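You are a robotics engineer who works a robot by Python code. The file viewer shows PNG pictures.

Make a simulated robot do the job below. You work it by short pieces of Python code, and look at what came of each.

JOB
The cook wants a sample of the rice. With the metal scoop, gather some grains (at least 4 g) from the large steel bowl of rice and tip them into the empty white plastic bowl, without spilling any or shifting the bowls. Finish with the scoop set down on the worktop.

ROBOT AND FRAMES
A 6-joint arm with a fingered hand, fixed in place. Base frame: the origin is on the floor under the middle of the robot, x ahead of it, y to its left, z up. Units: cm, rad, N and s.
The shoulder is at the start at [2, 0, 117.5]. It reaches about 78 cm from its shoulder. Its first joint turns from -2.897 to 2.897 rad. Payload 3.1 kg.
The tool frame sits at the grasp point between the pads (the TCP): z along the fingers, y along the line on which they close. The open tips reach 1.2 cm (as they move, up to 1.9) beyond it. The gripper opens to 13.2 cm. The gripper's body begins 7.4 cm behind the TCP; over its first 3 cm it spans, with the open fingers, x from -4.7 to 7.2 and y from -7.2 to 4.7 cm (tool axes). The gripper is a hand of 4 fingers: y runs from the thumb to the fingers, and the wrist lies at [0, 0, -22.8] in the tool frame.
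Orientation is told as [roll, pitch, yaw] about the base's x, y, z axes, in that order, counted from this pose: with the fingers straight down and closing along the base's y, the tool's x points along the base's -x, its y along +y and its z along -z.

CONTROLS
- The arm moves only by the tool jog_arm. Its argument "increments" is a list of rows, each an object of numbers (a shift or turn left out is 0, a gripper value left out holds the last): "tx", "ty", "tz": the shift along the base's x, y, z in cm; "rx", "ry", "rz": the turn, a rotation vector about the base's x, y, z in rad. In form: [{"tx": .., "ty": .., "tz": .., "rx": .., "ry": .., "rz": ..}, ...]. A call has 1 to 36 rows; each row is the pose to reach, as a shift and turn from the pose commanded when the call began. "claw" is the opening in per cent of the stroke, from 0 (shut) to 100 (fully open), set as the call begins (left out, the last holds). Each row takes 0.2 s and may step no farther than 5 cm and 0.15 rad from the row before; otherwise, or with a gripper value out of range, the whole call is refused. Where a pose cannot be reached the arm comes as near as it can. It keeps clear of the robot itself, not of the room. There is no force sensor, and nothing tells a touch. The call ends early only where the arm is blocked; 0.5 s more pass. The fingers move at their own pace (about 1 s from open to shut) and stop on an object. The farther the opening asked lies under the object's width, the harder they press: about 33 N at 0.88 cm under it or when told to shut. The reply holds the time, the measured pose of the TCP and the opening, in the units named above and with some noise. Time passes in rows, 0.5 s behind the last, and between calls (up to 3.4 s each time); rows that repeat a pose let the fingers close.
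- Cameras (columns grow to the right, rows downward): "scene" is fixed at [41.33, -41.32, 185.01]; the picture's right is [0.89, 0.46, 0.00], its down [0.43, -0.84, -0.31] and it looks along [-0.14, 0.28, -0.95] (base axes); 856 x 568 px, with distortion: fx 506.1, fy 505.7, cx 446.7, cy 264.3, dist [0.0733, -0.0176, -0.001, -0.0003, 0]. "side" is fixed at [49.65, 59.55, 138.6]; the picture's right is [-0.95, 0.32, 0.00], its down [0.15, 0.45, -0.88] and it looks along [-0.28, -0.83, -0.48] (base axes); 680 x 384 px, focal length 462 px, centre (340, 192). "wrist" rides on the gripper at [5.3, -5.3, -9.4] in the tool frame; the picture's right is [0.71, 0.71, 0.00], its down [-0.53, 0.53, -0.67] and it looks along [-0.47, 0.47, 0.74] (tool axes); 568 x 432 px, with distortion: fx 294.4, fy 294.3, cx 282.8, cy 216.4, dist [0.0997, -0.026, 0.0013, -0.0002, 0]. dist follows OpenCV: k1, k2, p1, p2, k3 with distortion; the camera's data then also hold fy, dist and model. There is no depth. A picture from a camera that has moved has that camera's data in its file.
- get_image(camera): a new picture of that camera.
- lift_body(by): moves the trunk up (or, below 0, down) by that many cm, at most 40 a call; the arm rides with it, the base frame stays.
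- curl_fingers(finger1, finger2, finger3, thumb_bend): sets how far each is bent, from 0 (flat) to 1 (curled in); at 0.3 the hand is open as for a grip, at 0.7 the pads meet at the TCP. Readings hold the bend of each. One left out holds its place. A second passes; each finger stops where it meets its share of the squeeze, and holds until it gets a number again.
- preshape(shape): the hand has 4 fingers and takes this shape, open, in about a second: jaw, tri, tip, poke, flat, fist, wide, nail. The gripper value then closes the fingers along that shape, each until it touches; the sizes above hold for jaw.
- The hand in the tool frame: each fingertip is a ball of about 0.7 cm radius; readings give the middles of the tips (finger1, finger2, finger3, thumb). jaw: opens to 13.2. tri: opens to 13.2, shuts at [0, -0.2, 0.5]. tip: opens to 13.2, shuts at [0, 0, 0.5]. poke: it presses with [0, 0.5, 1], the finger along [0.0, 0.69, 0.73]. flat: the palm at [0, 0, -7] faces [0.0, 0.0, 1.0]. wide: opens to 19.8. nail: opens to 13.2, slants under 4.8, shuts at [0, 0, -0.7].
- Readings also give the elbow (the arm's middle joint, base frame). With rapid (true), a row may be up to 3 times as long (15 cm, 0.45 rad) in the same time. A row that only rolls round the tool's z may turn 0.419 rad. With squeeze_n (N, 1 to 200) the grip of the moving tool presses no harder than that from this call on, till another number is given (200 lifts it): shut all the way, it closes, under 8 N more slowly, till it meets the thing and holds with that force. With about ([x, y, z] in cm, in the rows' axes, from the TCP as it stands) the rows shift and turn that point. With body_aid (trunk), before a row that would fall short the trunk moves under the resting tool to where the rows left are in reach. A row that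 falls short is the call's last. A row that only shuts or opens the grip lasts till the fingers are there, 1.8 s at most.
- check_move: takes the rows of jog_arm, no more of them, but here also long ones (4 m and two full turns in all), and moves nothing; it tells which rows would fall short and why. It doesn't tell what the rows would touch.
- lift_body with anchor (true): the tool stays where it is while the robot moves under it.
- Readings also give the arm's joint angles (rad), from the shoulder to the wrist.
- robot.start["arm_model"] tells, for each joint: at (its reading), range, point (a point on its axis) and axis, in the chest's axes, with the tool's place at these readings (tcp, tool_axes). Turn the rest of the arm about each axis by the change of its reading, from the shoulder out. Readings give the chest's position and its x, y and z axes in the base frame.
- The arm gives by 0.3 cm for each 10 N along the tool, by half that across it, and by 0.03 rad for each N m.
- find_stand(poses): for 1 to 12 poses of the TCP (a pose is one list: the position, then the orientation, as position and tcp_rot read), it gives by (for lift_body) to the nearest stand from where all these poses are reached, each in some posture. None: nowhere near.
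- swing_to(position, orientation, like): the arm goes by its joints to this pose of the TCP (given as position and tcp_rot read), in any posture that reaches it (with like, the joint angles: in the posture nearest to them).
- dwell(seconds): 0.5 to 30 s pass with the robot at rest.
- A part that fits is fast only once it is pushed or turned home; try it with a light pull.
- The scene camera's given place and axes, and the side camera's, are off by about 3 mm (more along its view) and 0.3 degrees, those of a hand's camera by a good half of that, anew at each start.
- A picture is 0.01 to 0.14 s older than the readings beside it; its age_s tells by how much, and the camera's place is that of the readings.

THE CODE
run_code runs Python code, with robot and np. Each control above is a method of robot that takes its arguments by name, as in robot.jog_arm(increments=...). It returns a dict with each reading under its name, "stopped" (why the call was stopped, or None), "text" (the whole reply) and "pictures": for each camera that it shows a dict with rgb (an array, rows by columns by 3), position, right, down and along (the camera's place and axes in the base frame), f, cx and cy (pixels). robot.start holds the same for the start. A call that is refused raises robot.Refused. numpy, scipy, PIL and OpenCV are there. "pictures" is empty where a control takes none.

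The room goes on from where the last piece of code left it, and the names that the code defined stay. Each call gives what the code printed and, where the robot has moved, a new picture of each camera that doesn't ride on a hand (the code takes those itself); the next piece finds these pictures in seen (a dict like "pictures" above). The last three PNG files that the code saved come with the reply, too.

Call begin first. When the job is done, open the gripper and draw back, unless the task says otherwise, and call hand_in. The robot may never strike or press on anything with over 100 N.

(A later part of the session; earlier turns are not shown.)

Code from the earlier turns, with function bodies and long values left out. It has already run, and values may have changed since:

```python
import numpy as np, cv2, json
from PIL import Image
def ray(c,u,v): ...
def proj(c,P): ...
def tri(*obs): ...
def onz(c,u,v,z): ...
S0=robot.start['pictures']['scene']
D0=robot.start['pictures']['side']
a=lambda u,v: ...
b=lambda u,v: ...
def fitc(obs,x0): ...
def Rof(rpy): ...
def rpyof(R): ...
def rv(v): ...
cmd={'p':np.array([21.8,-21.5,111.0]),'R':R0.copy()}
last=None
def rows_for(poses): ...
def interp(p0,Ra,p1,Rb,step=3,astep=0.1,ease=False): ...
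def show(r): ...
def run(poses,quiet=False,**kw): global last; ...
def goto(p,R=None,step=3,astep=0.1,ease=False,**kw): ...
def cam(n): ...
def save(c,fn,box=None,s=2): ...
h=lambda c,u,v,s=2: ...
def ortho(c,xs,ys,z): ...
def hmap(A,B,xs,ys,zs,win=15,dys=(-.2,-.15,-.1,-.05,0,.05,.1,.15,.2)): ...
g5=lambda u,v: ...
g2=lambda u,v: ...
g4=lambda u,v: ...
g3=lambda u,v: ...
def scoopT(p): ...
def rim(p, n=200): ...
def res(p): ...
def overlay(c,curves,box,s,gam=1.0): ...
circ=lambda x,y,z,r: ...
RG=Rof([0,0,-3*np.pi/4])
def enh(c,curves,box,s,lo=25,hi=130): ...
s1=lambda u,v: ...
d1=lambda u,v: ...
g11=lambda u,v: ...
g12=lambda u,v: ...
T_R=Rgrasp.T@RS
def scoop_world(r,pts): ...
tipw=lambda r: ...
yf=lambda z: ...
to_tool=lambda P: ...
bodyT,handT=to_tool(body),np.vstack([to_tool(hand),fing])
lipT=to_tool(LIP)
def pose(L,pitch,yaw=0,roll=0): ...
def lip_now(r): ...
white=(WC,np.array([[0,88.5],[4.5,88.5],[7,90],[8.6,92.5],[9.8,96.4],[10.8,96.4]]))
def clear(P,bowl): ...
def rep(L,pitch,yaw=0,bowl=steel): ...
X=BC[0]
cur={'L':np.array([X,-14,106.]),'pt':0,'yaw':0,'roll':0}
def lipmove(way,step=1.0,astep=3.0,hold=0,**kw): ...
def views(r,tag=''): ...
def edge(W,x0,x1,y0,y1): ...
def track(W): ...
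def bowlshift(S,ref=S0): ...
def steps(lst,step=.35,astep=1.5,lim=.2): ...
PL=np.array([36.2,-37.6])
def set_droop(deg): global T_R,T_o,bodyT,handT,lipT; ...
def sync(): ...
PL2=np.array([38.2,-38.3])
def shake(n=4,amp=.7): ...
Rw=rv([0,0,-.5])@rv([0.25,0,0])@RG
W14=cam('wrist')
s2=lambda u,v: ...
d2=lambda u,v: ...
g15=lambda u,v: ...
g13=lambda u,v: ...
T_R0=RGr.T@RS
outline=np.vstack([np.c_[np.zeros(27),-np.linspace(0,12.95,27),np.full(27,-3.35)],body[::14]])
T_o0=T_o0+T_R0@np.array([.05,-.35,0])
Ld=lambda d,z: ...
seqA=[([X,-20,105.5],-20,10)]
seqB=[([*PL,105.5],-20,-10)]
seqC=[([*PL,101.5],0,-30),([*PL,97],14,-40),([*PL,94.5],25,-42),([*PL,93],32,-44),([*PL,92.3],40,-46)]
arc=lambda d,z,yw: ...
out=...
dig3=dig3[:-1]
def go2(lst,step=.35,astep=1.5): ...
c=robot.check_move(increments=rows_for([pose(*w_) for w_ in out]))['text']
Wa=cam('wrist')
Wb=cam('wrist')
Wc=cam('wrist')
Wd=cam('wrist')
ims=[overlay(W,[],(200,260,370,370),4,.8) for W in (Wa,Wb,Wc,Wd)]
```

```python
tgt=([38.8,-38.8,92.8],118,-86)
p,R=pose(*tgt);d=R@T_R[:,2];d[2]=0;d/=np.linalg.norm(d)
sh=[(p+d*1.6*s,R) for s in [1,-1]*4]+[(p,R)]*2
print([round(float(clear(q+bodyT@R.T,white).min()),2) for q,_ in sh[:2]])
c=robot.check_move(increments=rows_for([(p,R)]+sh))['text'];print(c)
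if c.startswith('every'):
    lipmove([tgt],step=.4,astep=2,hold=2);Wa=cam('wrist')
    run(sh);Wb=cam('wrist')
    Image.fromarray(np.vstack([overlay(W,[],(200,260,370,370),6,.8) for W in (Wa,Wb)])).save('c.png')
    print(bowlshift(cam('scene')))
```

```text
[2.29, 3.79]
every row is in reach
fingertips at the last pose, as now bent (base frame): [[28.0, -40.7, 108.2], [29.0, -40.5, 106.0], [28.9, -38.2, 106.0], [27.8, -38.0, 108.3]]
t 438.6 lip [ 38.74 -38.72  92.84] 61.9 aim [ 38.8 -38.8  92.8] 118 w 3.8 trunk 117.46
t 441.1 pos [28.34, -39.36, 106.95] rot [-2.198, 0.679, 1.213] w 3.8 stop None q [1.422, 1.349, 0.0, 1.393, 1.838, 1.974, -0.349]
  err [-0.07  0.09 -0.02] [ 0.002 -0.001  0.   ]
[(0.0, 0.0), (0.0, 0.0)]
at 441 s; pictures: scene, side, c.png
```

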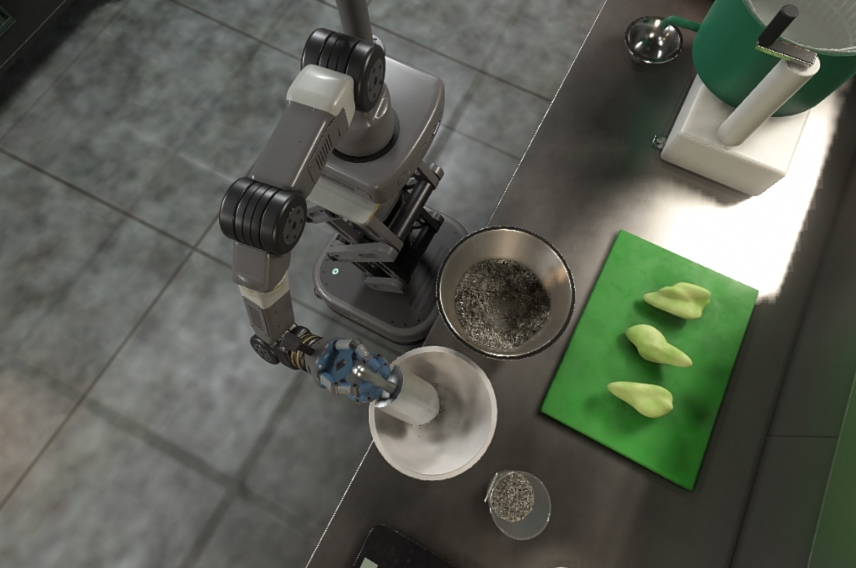

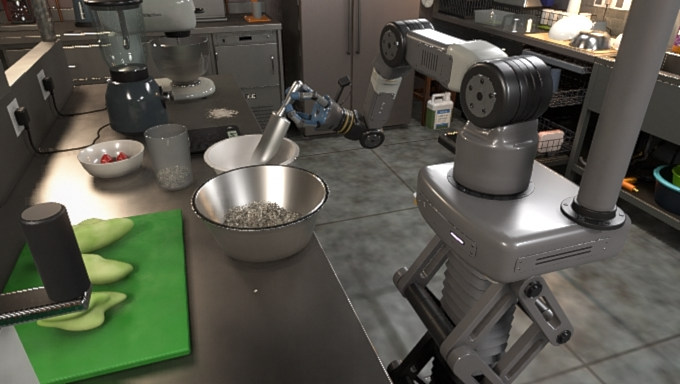

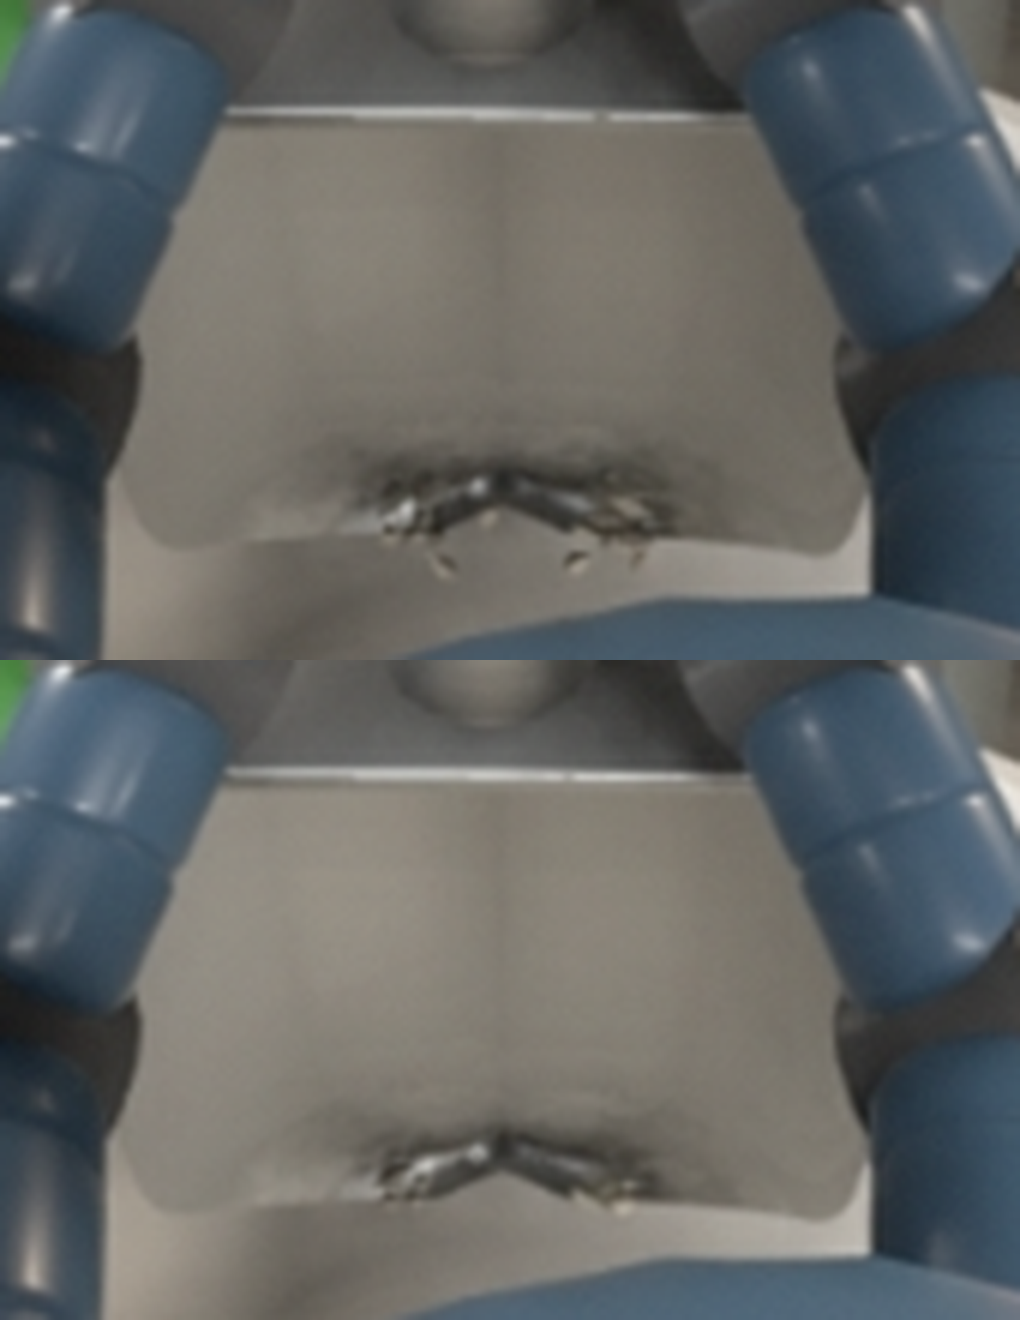

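```python
lat=R@T_R[:,0]
pc=p-d*.7
sh=[(pc,R)]+[(pc+d*2.3*s,R) for s in [1,-1]*4]+[(pc,R)]*2+[(pc+lat*1.8*s,R) for s in [1,-1]*3]+[(pc,R)]*2+[(pc+d*2.3*s,R) for s in [1,-1]*3]+[(pc,R),(p,R),(p,R)]
print(min(round(float(clear(q+bodyT@R.T,white).min()),2) for q,_ in sh))
c=robot.check_move(increments=rows_for(sh))['text'];print(c)
if c.startswith('every'):
    run(sh);Wb=cam('wrist')
    Image.fromarray(overlay(Wb,[],(200,260,370,370),6,.8)).save('c.png')
    print(bowlshift(cam('scene')))
```

```text
2.29
every row is in reach
fingertips at the last pose, as now bent (base frame): [[28.0, -40.7, 108.2], [29.0, -40.5, 106.0], [28.9, -38.2, 106.0], [27.8, -38.0, 108.3]]
t 447.1 pos [28.44, -39.43, 106.82] rot [-2.198, 0.679, 1.213] w 3.87 stop None q [1.421, 1.353, 0.0, 1.388, 1.84, 1.974, -0.349]
  err [ 0.03  0.02 -0.15] [ 0.002 -0.001  0.   ]
[(0.0, 0.0), (0.0, 0.0)]
at 447 s; pictures: scene, side, c.png
```

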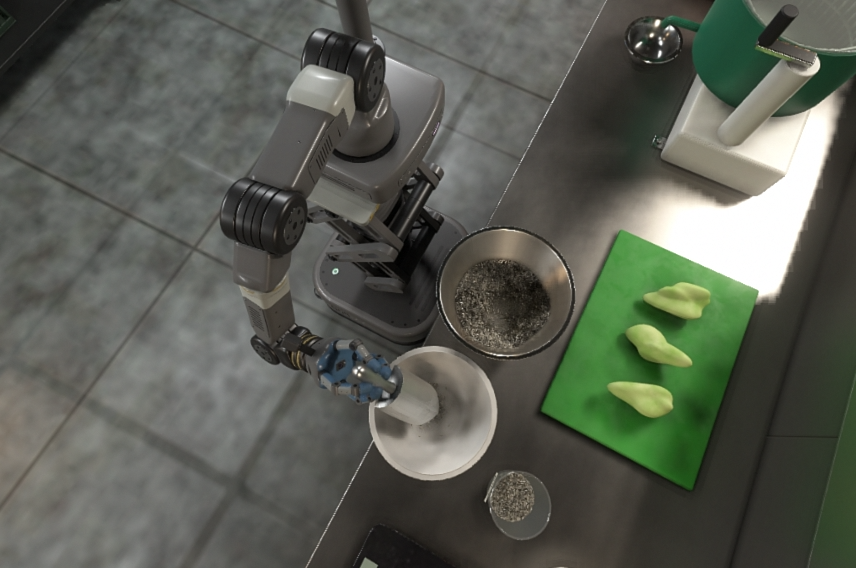

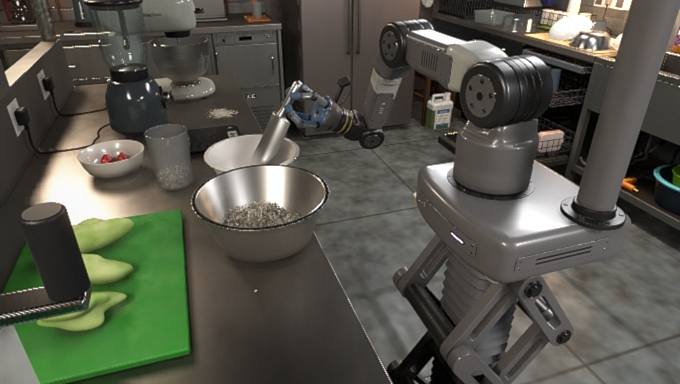

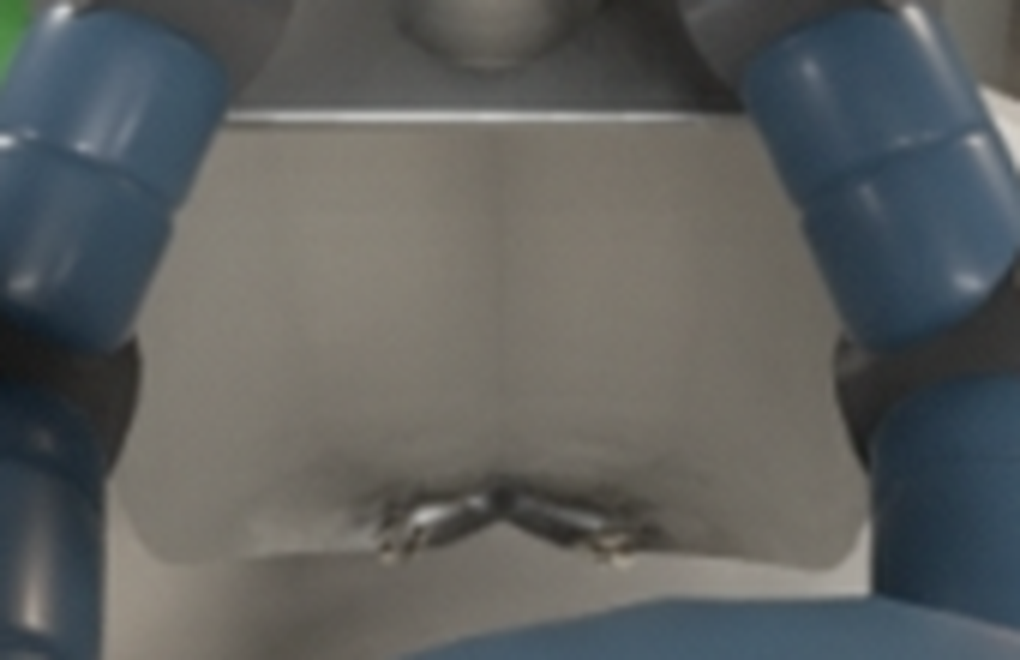

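```python
set_droop(3.2);e=cmd['R']@T_R[:,1];cur['L']=cmd['p']+cmd['R']@lipT;cur['pt']=117.3
lipmove([([*PL2,92.7],100,-80),([*PL2,92.7],90,-75),([*PL,93.3],60,-52),([*PL,95.3],32,-42),([*PL,99],12,-35),([*PL,105],-15,-12)],step=.9,astep=3.5)
lipmove([([X,-20,105.5],-15,0),([39.5,-.3,104.5],-10,0)],step=1.2,astep=3)
lipmove([([39.3,-.3,99],-3,0,5),([39.3,-.3,90.2],-.5,0,9)],step=1.0,astep=2,hold=1)
W=cam('wrist');S=cam('scene');print(bowlshift(S))
Image.fromarray(overlay(W,[(scoop_world(last,outline),(255,0,0))],(190,40,380,380),3.4,.8)).save('a.png')
save(S,'b.png',(360,220,590,490),4.5)
```

```text
t 456.7 lip [ 36.19 -37.64 104.95] -15.0 aim [ 36.2 -37.6 105. ] -15 w 3.87 trunk 117.38
t 463.8 lip [ 39.36  -0.28 104.58] -10.2 aim [ 39.5  -0.3 104.5] -10 w 3.81 trunk 117.48
t 468.2 lip [39.28 -0.16 90.24] -0.5 aim [39.3 -0.3 90.2] -0.5 w 3.87 trunk 117.48
[(0.0, 0.0), (0.0, 0.0)]
at 468 s; pictures: scene, side, a.png, b.png
```

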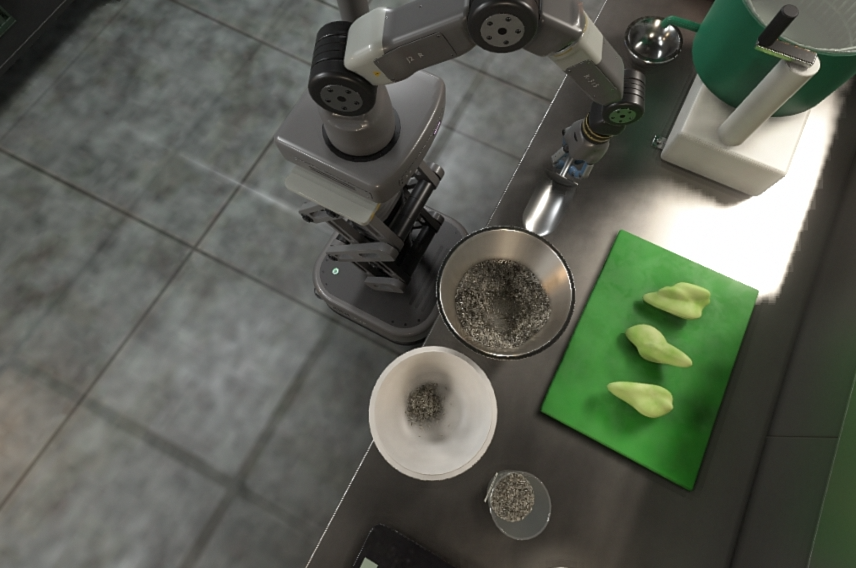

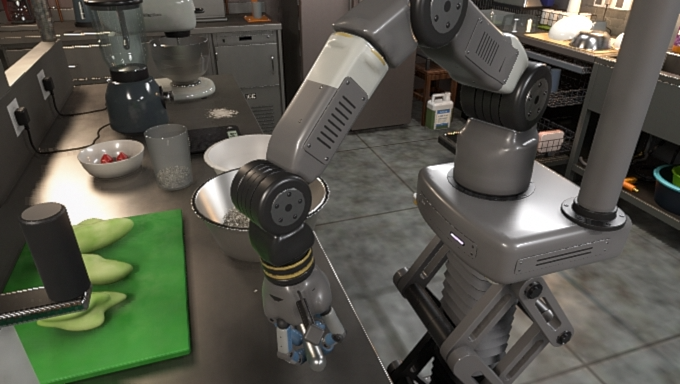

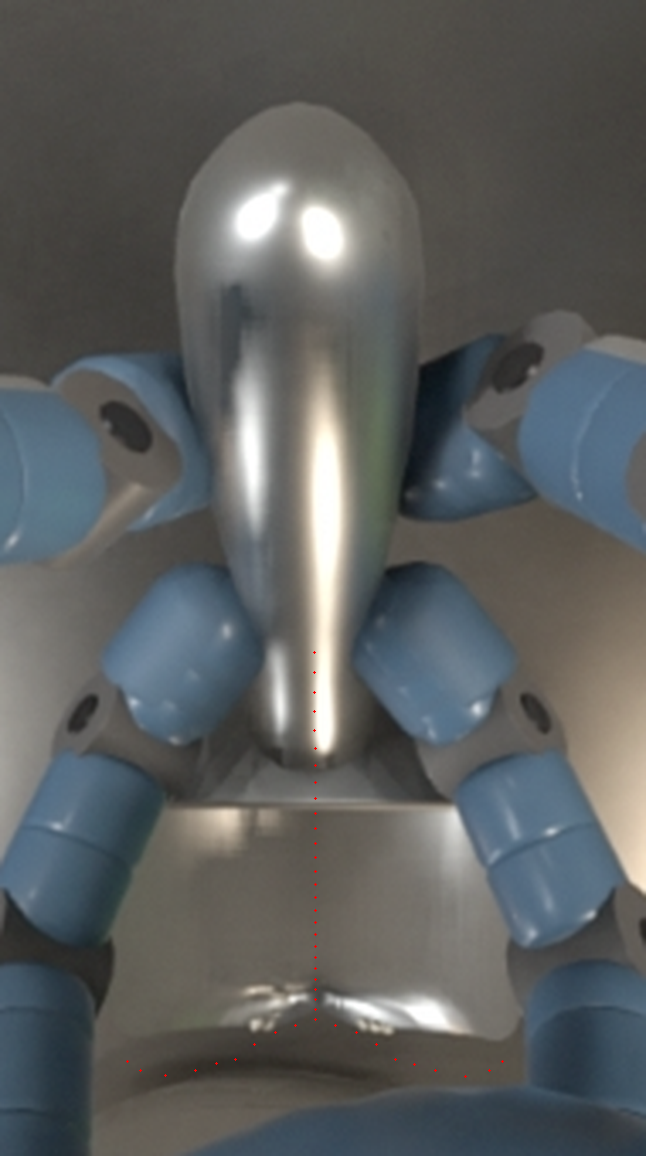

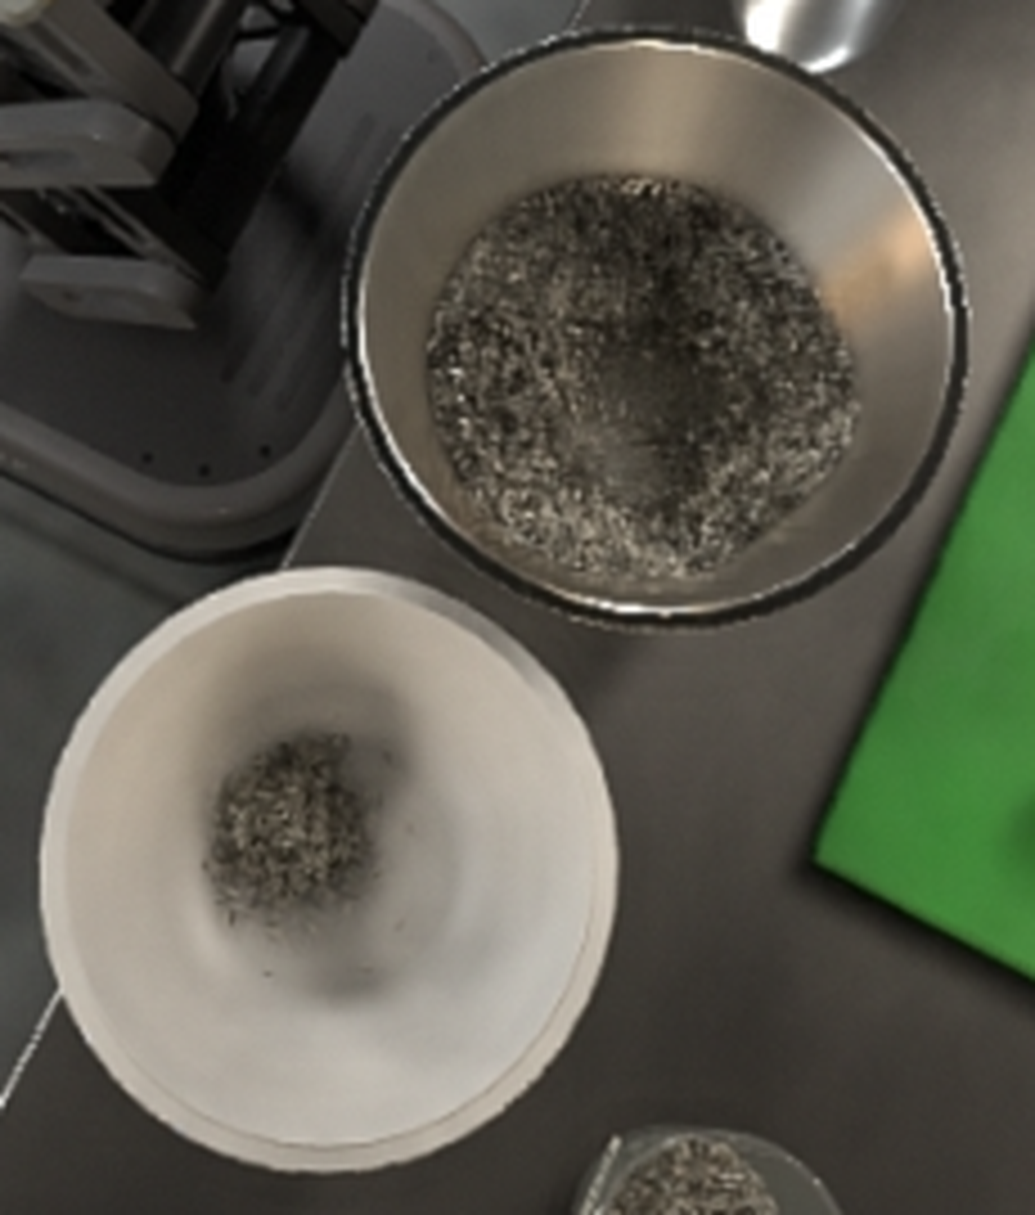

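```python
T_o0=T_o0+T_R0@np.array([0,.35,0]);set_droop(4.7);sync();print(cur)
ims=[]
for z in (88.9,88.45,88.2,88.0):
    r=lipmove([([39.3,-.3,z],-.5,0,10)],step=.3,astep=1,hold=1);W=cam('wrist');im=overlay(W,[],(200,40,370,380),2.2,.8)
    for y in (69.4,276,345): im[int((y-40+.5)*2.2),::4]=(255,0,0)
    ims.append(im)
Image.fromarray(np.hstack(ims)).save('a.png');show(r)
```

```text
{'L': array([39.22621807,  0.11676115, 89.7305045 ]), 'pt': 0.981532562436844, 'yaw': 0, 'roll': 9}
t 469.7 lip [39.26 -0.26 89.12] -0.7 aim [39.3 -0.3 88.9] -0.5 w 3.87 trunk 117.48
t 470.8 lip [39.29 -0.27 88.63] -0.6 aim [39.3  -0.3  88.45] -0.5 w 3.87 trunk 117.48
t 471.7 lip [39.24 -0.28 88.39] -0.7 aim [39.3 -0.3 88.2] -0.5 w 3.87 trunk 117.48
t 472.6 lip [39.27 -0.32 88.25] -0.8 aim [39.3 -0.3 88. ] -0.5 w 3.86 trunk 117.48
t 472.6 pos [39.69, 16.77, 90.53] rot [-0.095, -0.156, -2.35] w 3.86 stop None q [-0.401, 0.953, 0.0, 1.449, 0.037, 0.915, 1.162]
at 473 s; pictures: scene, side, a.png
```

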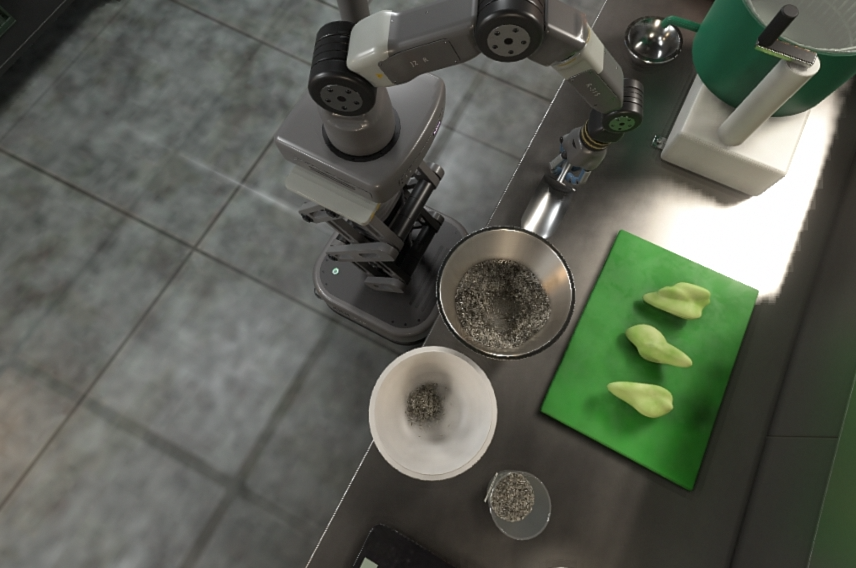

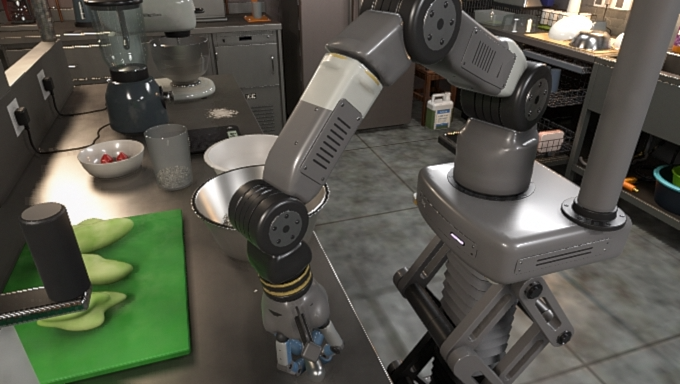

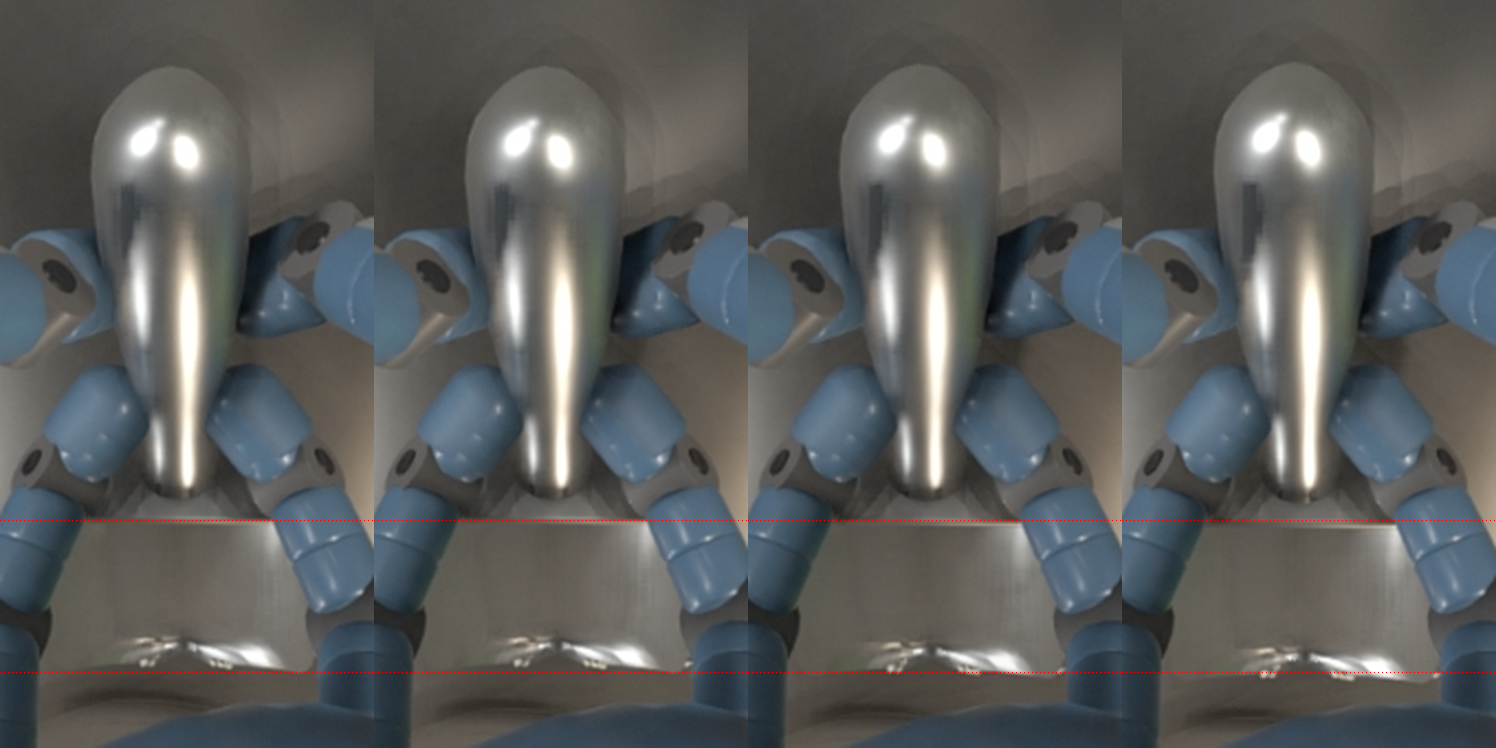

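```python
run([(cmd['p'],cmd['R'])]*4,claw=32,quiet=True)
run([(cmd['p'],cmd['R'])]*4,claw=44)
Wa=cam('wrist')
goto(cmd['p']-cmd['R'][:,2]*6,step=1,quiet=True)
goto([40,13,104],RG,claw=100,quiet=True)
goto([40,9,104],RG,quiet=True);run([(cmd['p'],cmd['R'])]*3)
W16=cam('wrist');save(W16,'a.png');save(Wa,'b.png',(100,0,468,380),2)
```

```text
t 475.6 pos [39.69, 16.77, 90.5] rot [-0.094, -0.155, -2.348] w 5.88 stop None q [-0.401, 0.953, 0.0, 1.45, 0.037, 0.915, 1.162]
  err [ 0.03 -0.    0.12] [-0.006  0.001 -0.   ]
t 479.7 pos [39.93, 9.14, 104.03] rot [0.001, -0.001, -2.355] w 13.19 stop None q [-0.236, 0.464, 0.0, 1.756, -0.002, 0.922, 1.021]
  err [-0.07  0.14  0.03] [-0.001 -0.     0.001]
at 480 s; pictures: scene, side, a.png, b.png
```

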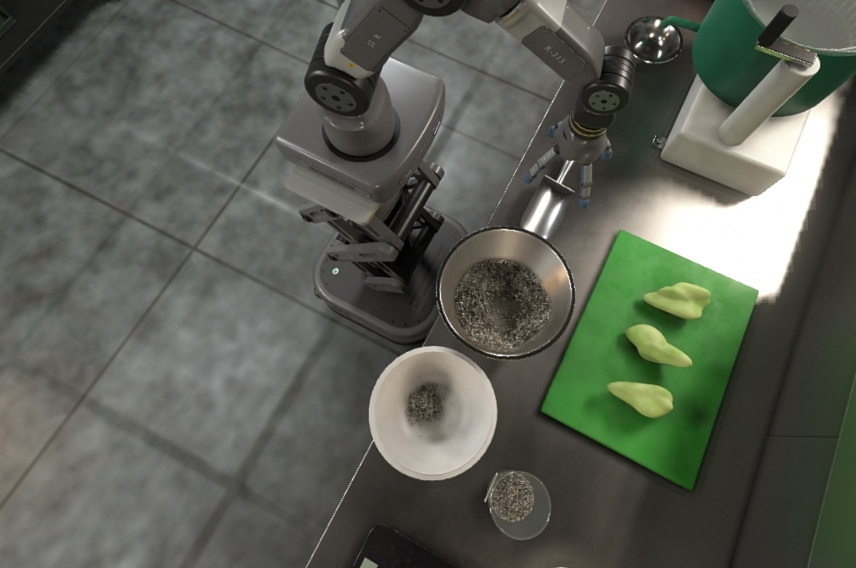

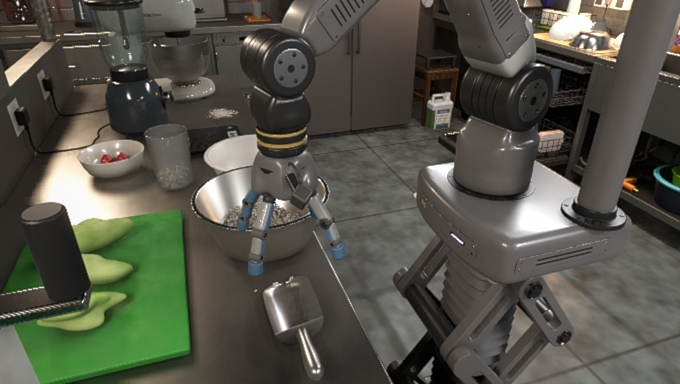

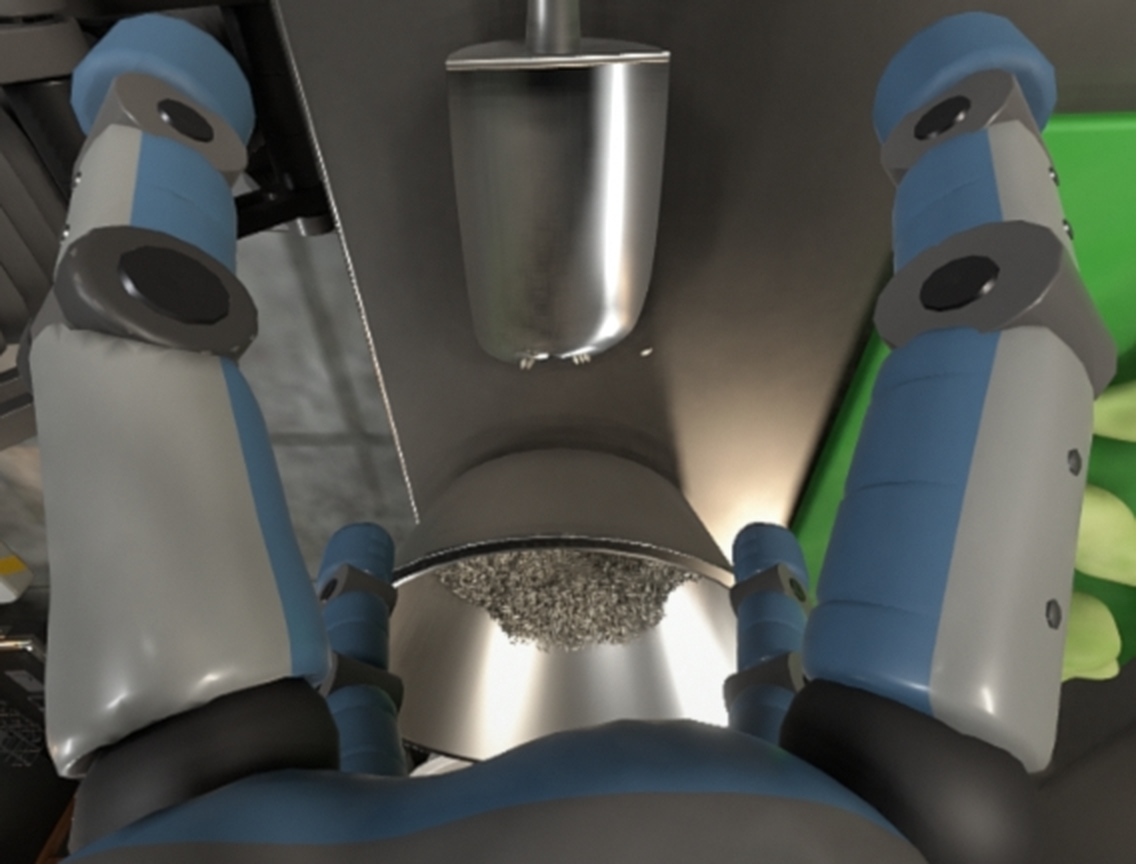

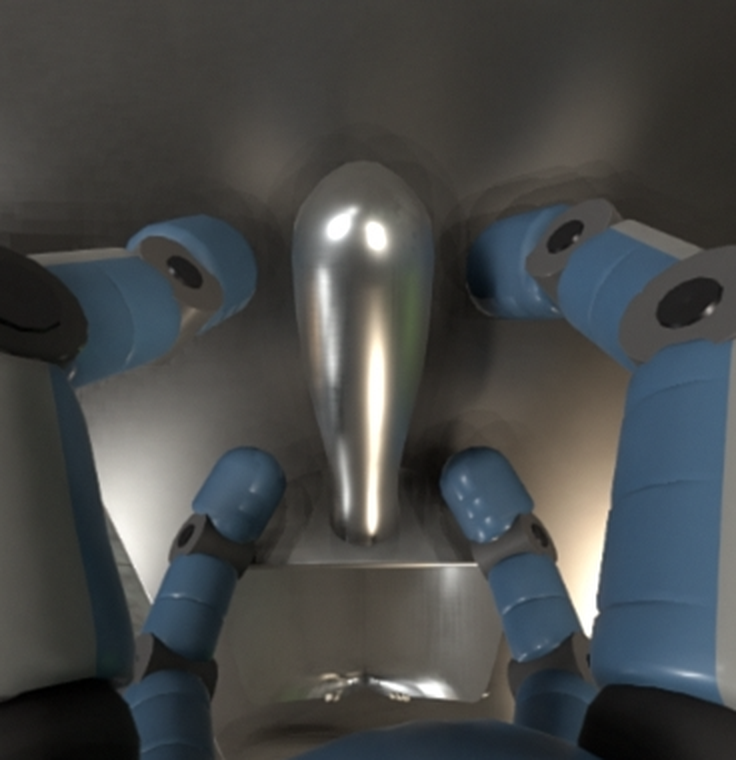

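```python
goto([40,5,108],RG,quiet=True)
goto([39,-20,107.],RG,quiet=True);goto([38.5,-33,105.],Rw,quiet=True)
sidev=rv([0,0,-.5])@np.array([1.,0,0])
goto(np.array([38.3,-34,102.5])-sidev*2.5,Rw,quiet=True);run([(cmd['p'],cmd['R'])]*2,quiet=True);W17=cam('wrist')
goto(np.array([38.3,-34,102.5])+sidev*1.5,Rw,quiet=True);run([(cmd['p'],cmd['R'])]*2,quiet=True);W18=cam('wrist')
save(W18,'a.png')
xs=np.arange(30,43,.05);ys=np.arange(-45,-32,.05)
m,dy,H,Q=hmap(W17,W18,xs,ys,np.arange(87,92,.05),win=21,dys=np.arange(-.25,.26,.05));print(m,dy)
print('      ',xs[30:200:14].round(1))
for j in range(60,220,14): print(round(ys[j],1),np.where(Q[j,30:200:14]>.7,H[j,30:200:14],0).round(1))
im=np.hstack([ortho(W14,xs,ys,88.7),ortho(W18,xs,ys,89)]);im=np.clip(im*1.5,0,255).astype(np.uint8)[::-1]
Image.fromarray(im).resize((1560,780),Image.BICUBIC).save('b.png')
```

```text
0.6834079 0.04999999999999993
       [31.5 32.2 32.9 33.6 34.3 35.  35.7 36.4 37.1 37.8 38.5 39.2 39.9]
-42.0 [ 0.   0.  89.3 89.6 89.6 89.6 89.6 90.  89.8 89.4 89.  90.6 90.1]
-41.3 [ 0.   0.  89.8 89.4 89.6 89.7 89.7 89.8 89.8 89.6 89.6  0.   0. ]
-40.6 [ 0.   0.  89.5 89.6 89.7 89.8 89.9 89.9 89.7 89.5 89.6  0.   0. ]
-39.9 [ 0.   0.  89.6 89.9 89.9 89.9 90.  90.  89.8 89.7 89.7 89.8  0. ]
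-39.2 [ 0.  89.8 89.8 90.1 90.3 90.2 90.3 90.2 90.  89.7 89.6 89.6 89.3]
-38.5 [ 0.  89.9 89.9 90.1 90.4 90.5 90.4 90.3 90.2 89.9 89.8 89.5 89.4]
-37.8 [ 0.  90.  89.9 90.  90.3 90.5 90.6 90.2 90.2 90.  89.8 89.6 89.5]
-37.1 [ 0.   0.  89.8 89.9 90.1 90.3 90.3 90.2 90.1 89.8 89.6 89.8 89.1]
-36.4 [ 0.  89.5 89.8 89.8 89.8 89.9 89.9 89.9 89.7 89.6 89.5 89.5 89.5]
-35.7 [ 0.   0.  91.3 89.7 89.7 89.8 89.8 89.6 89.6 89.5 89.6 89.5 89.5]
-35.0 [ 0.   0.   0.  89.8 89.7 89.7 89.6 89.6 89.4 89.4 87.  90.1 90.2]
-34.3 [ 0.   0.   0.   0.  89.8 89.6 89.5 89.2  0.  89.6 89.  90.2 91.9]
at 488 s; pictures: scene, side, a.png, b.png
```

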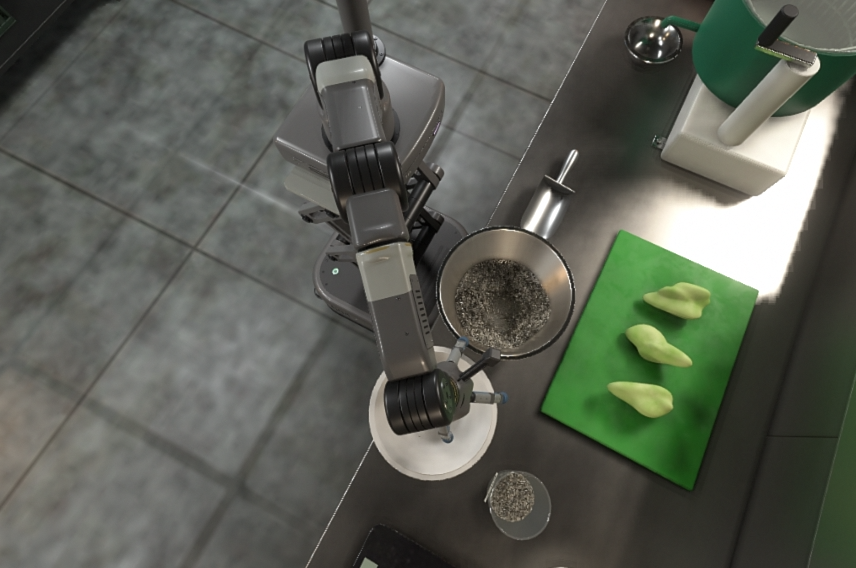

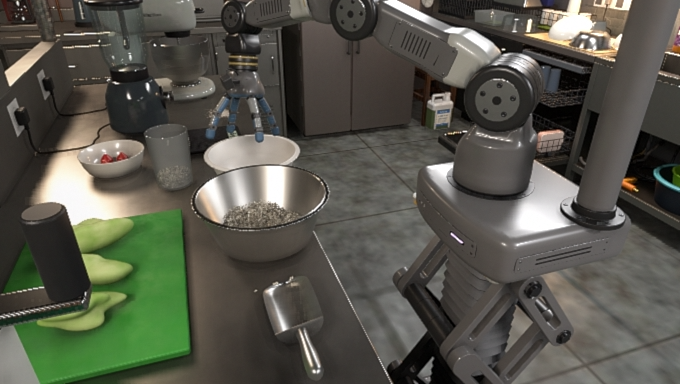

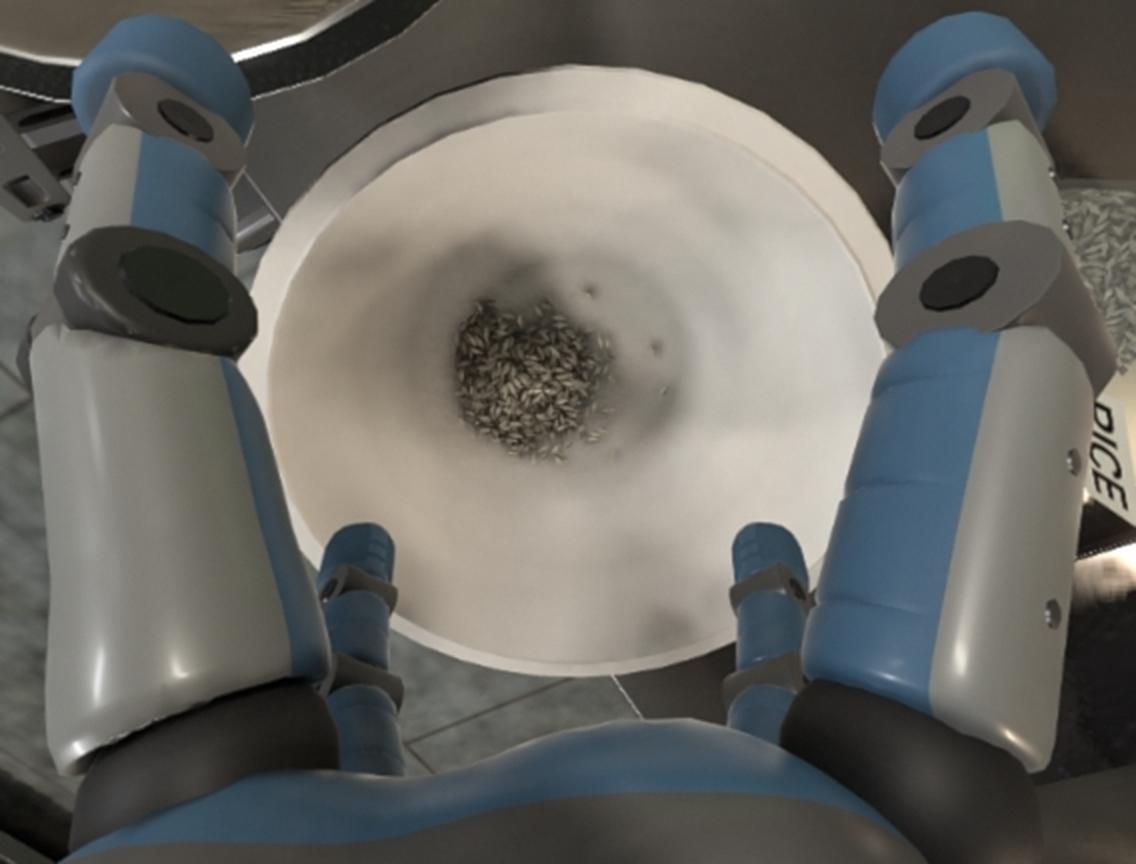

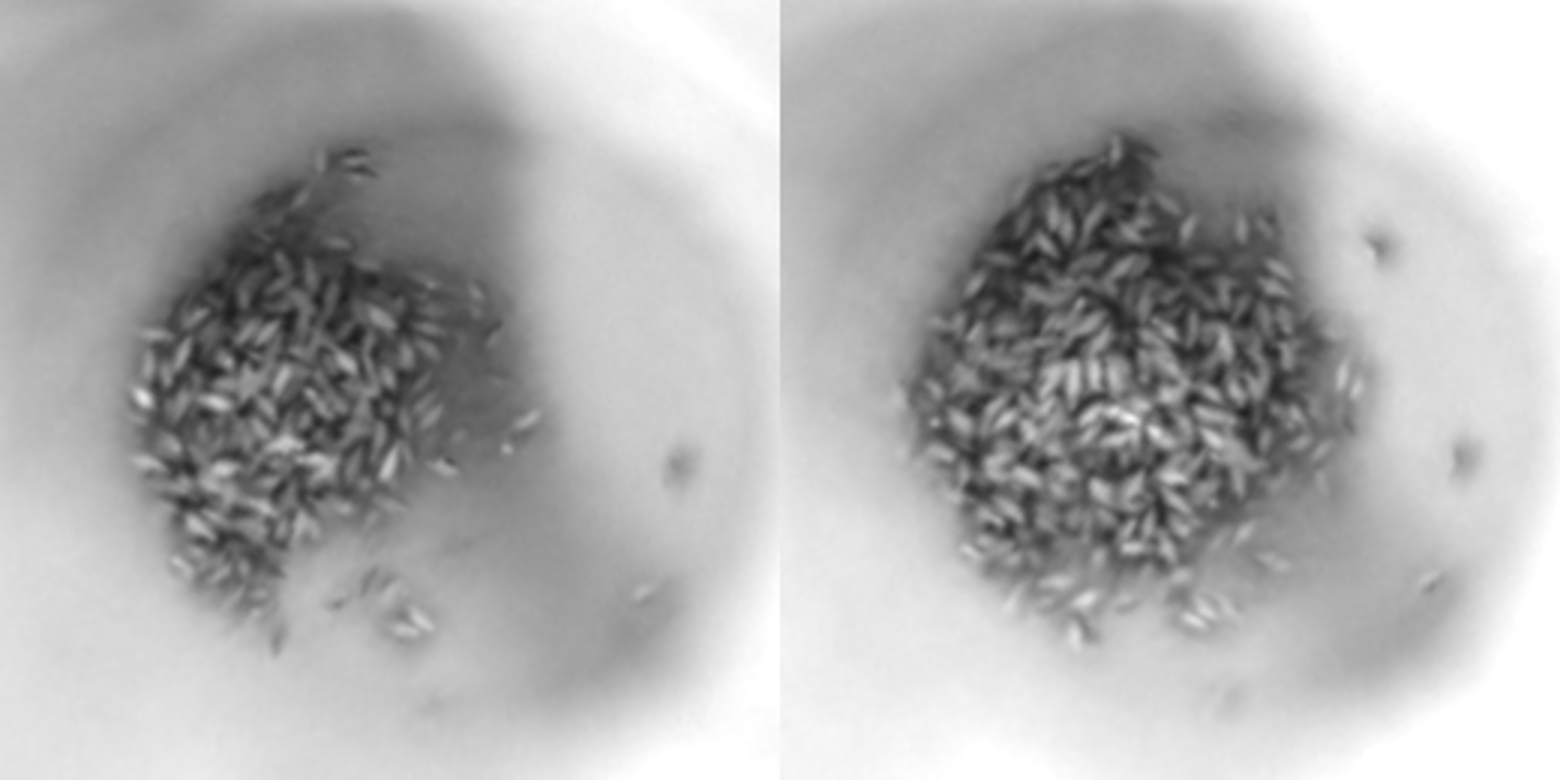

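```python
goto([39,-33,111],Rw,quiet=True)
goto([24,-22,113],Rof([0,0,-1.6]))
robot.dwell(seconds=2)
S=cam('scene');D=cam('side');print(bowlshift(S))
print('pile volume',np.clip(np.where((Q>.7)&(np.hypot(*np.meshgrid(xs-35.8,ys+38.2))<3.3)&(H<90.8),H-89.35,0),0,None).sum()*.05**2)
dS=np.clip(np.abs(S['rgb'].astype(int)-S0['rgb'].astype(int)).max(2)*4,0,255).astype(np.uint8)
dD=np.clip(np.abs(D['rgb'].astype(int)-D0['rgb'].astype(int)).max(2)*4,0,255).astype(np.uint8)
Image.fromarray(dS[100:568,300:856]).resize((1112,936)).save('a.png');Image.fromarray(dD[80:,:450]).resize((1125,760)).save('b.png')
```

```text
t 491.9 pos [23.95, -21.94, 113.04] rot [0.0, 0.001, -1.598] w 13.19 stop None q [0.789, 0.068, 0.0, 1.955, 0.002, 1.119, -0.761]
  err [-0.05  0.06  0.04] [ 0.001 -0.     0.002]
[(0.0, 0.0), (0.0, 0.0)]
pile volume 20.488749999994468
at 494 s; pictures: scene, side, a.png, b.png
```

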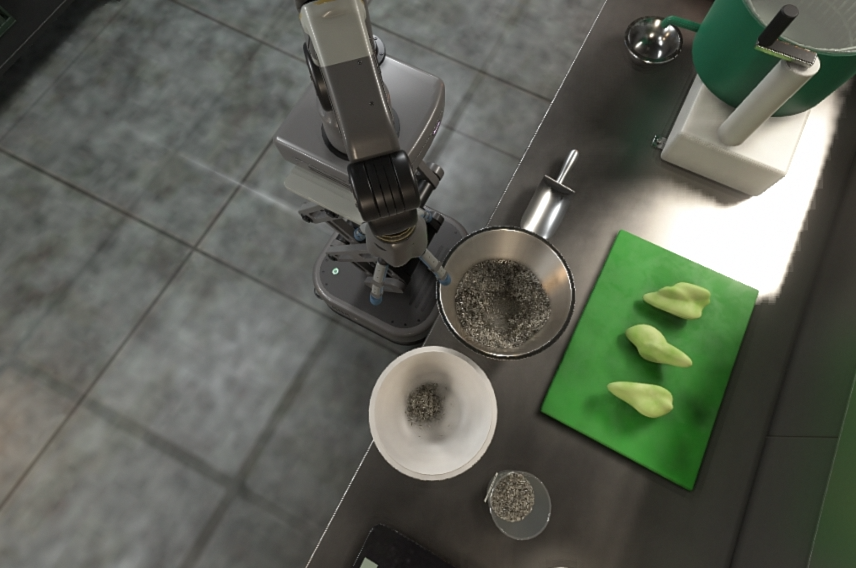

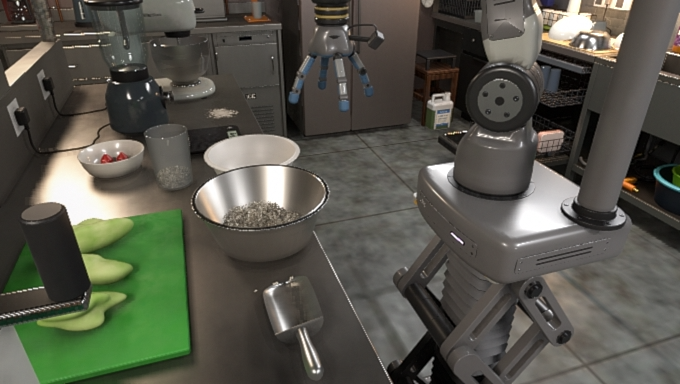

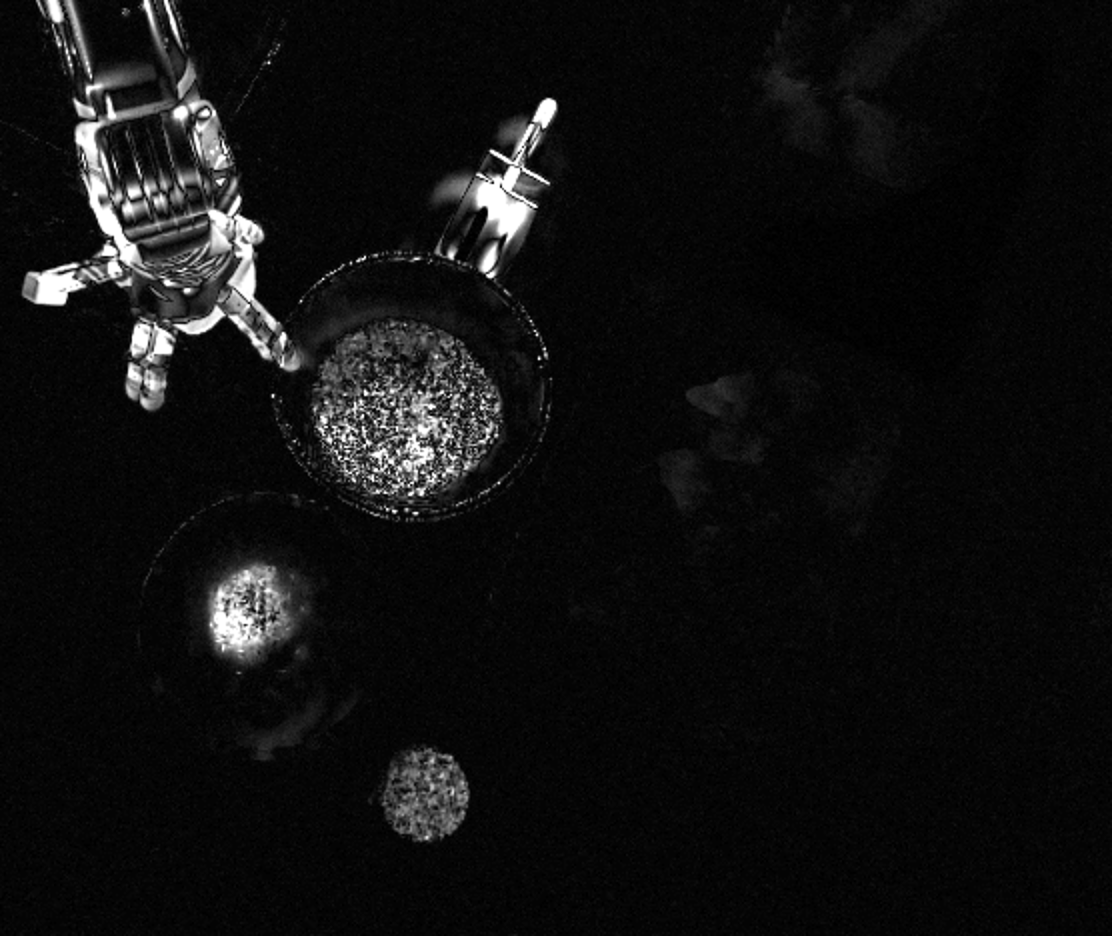

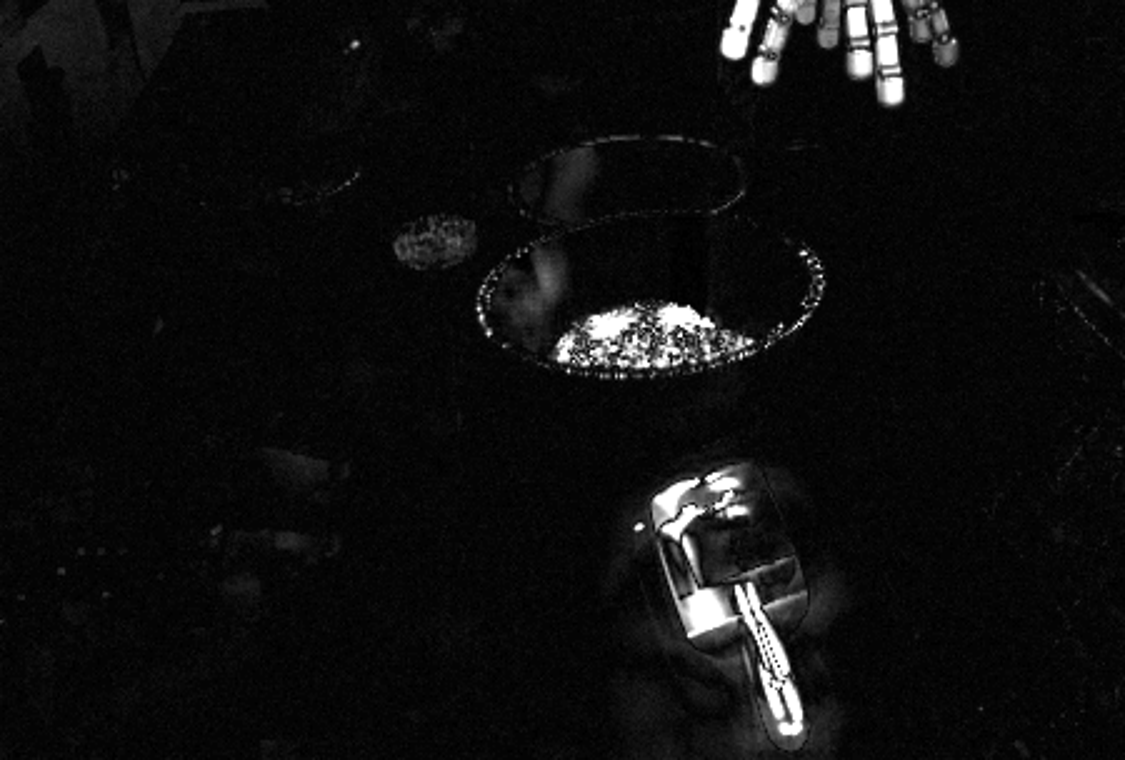

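Request:
hand_in()

```text
Handed in.
```

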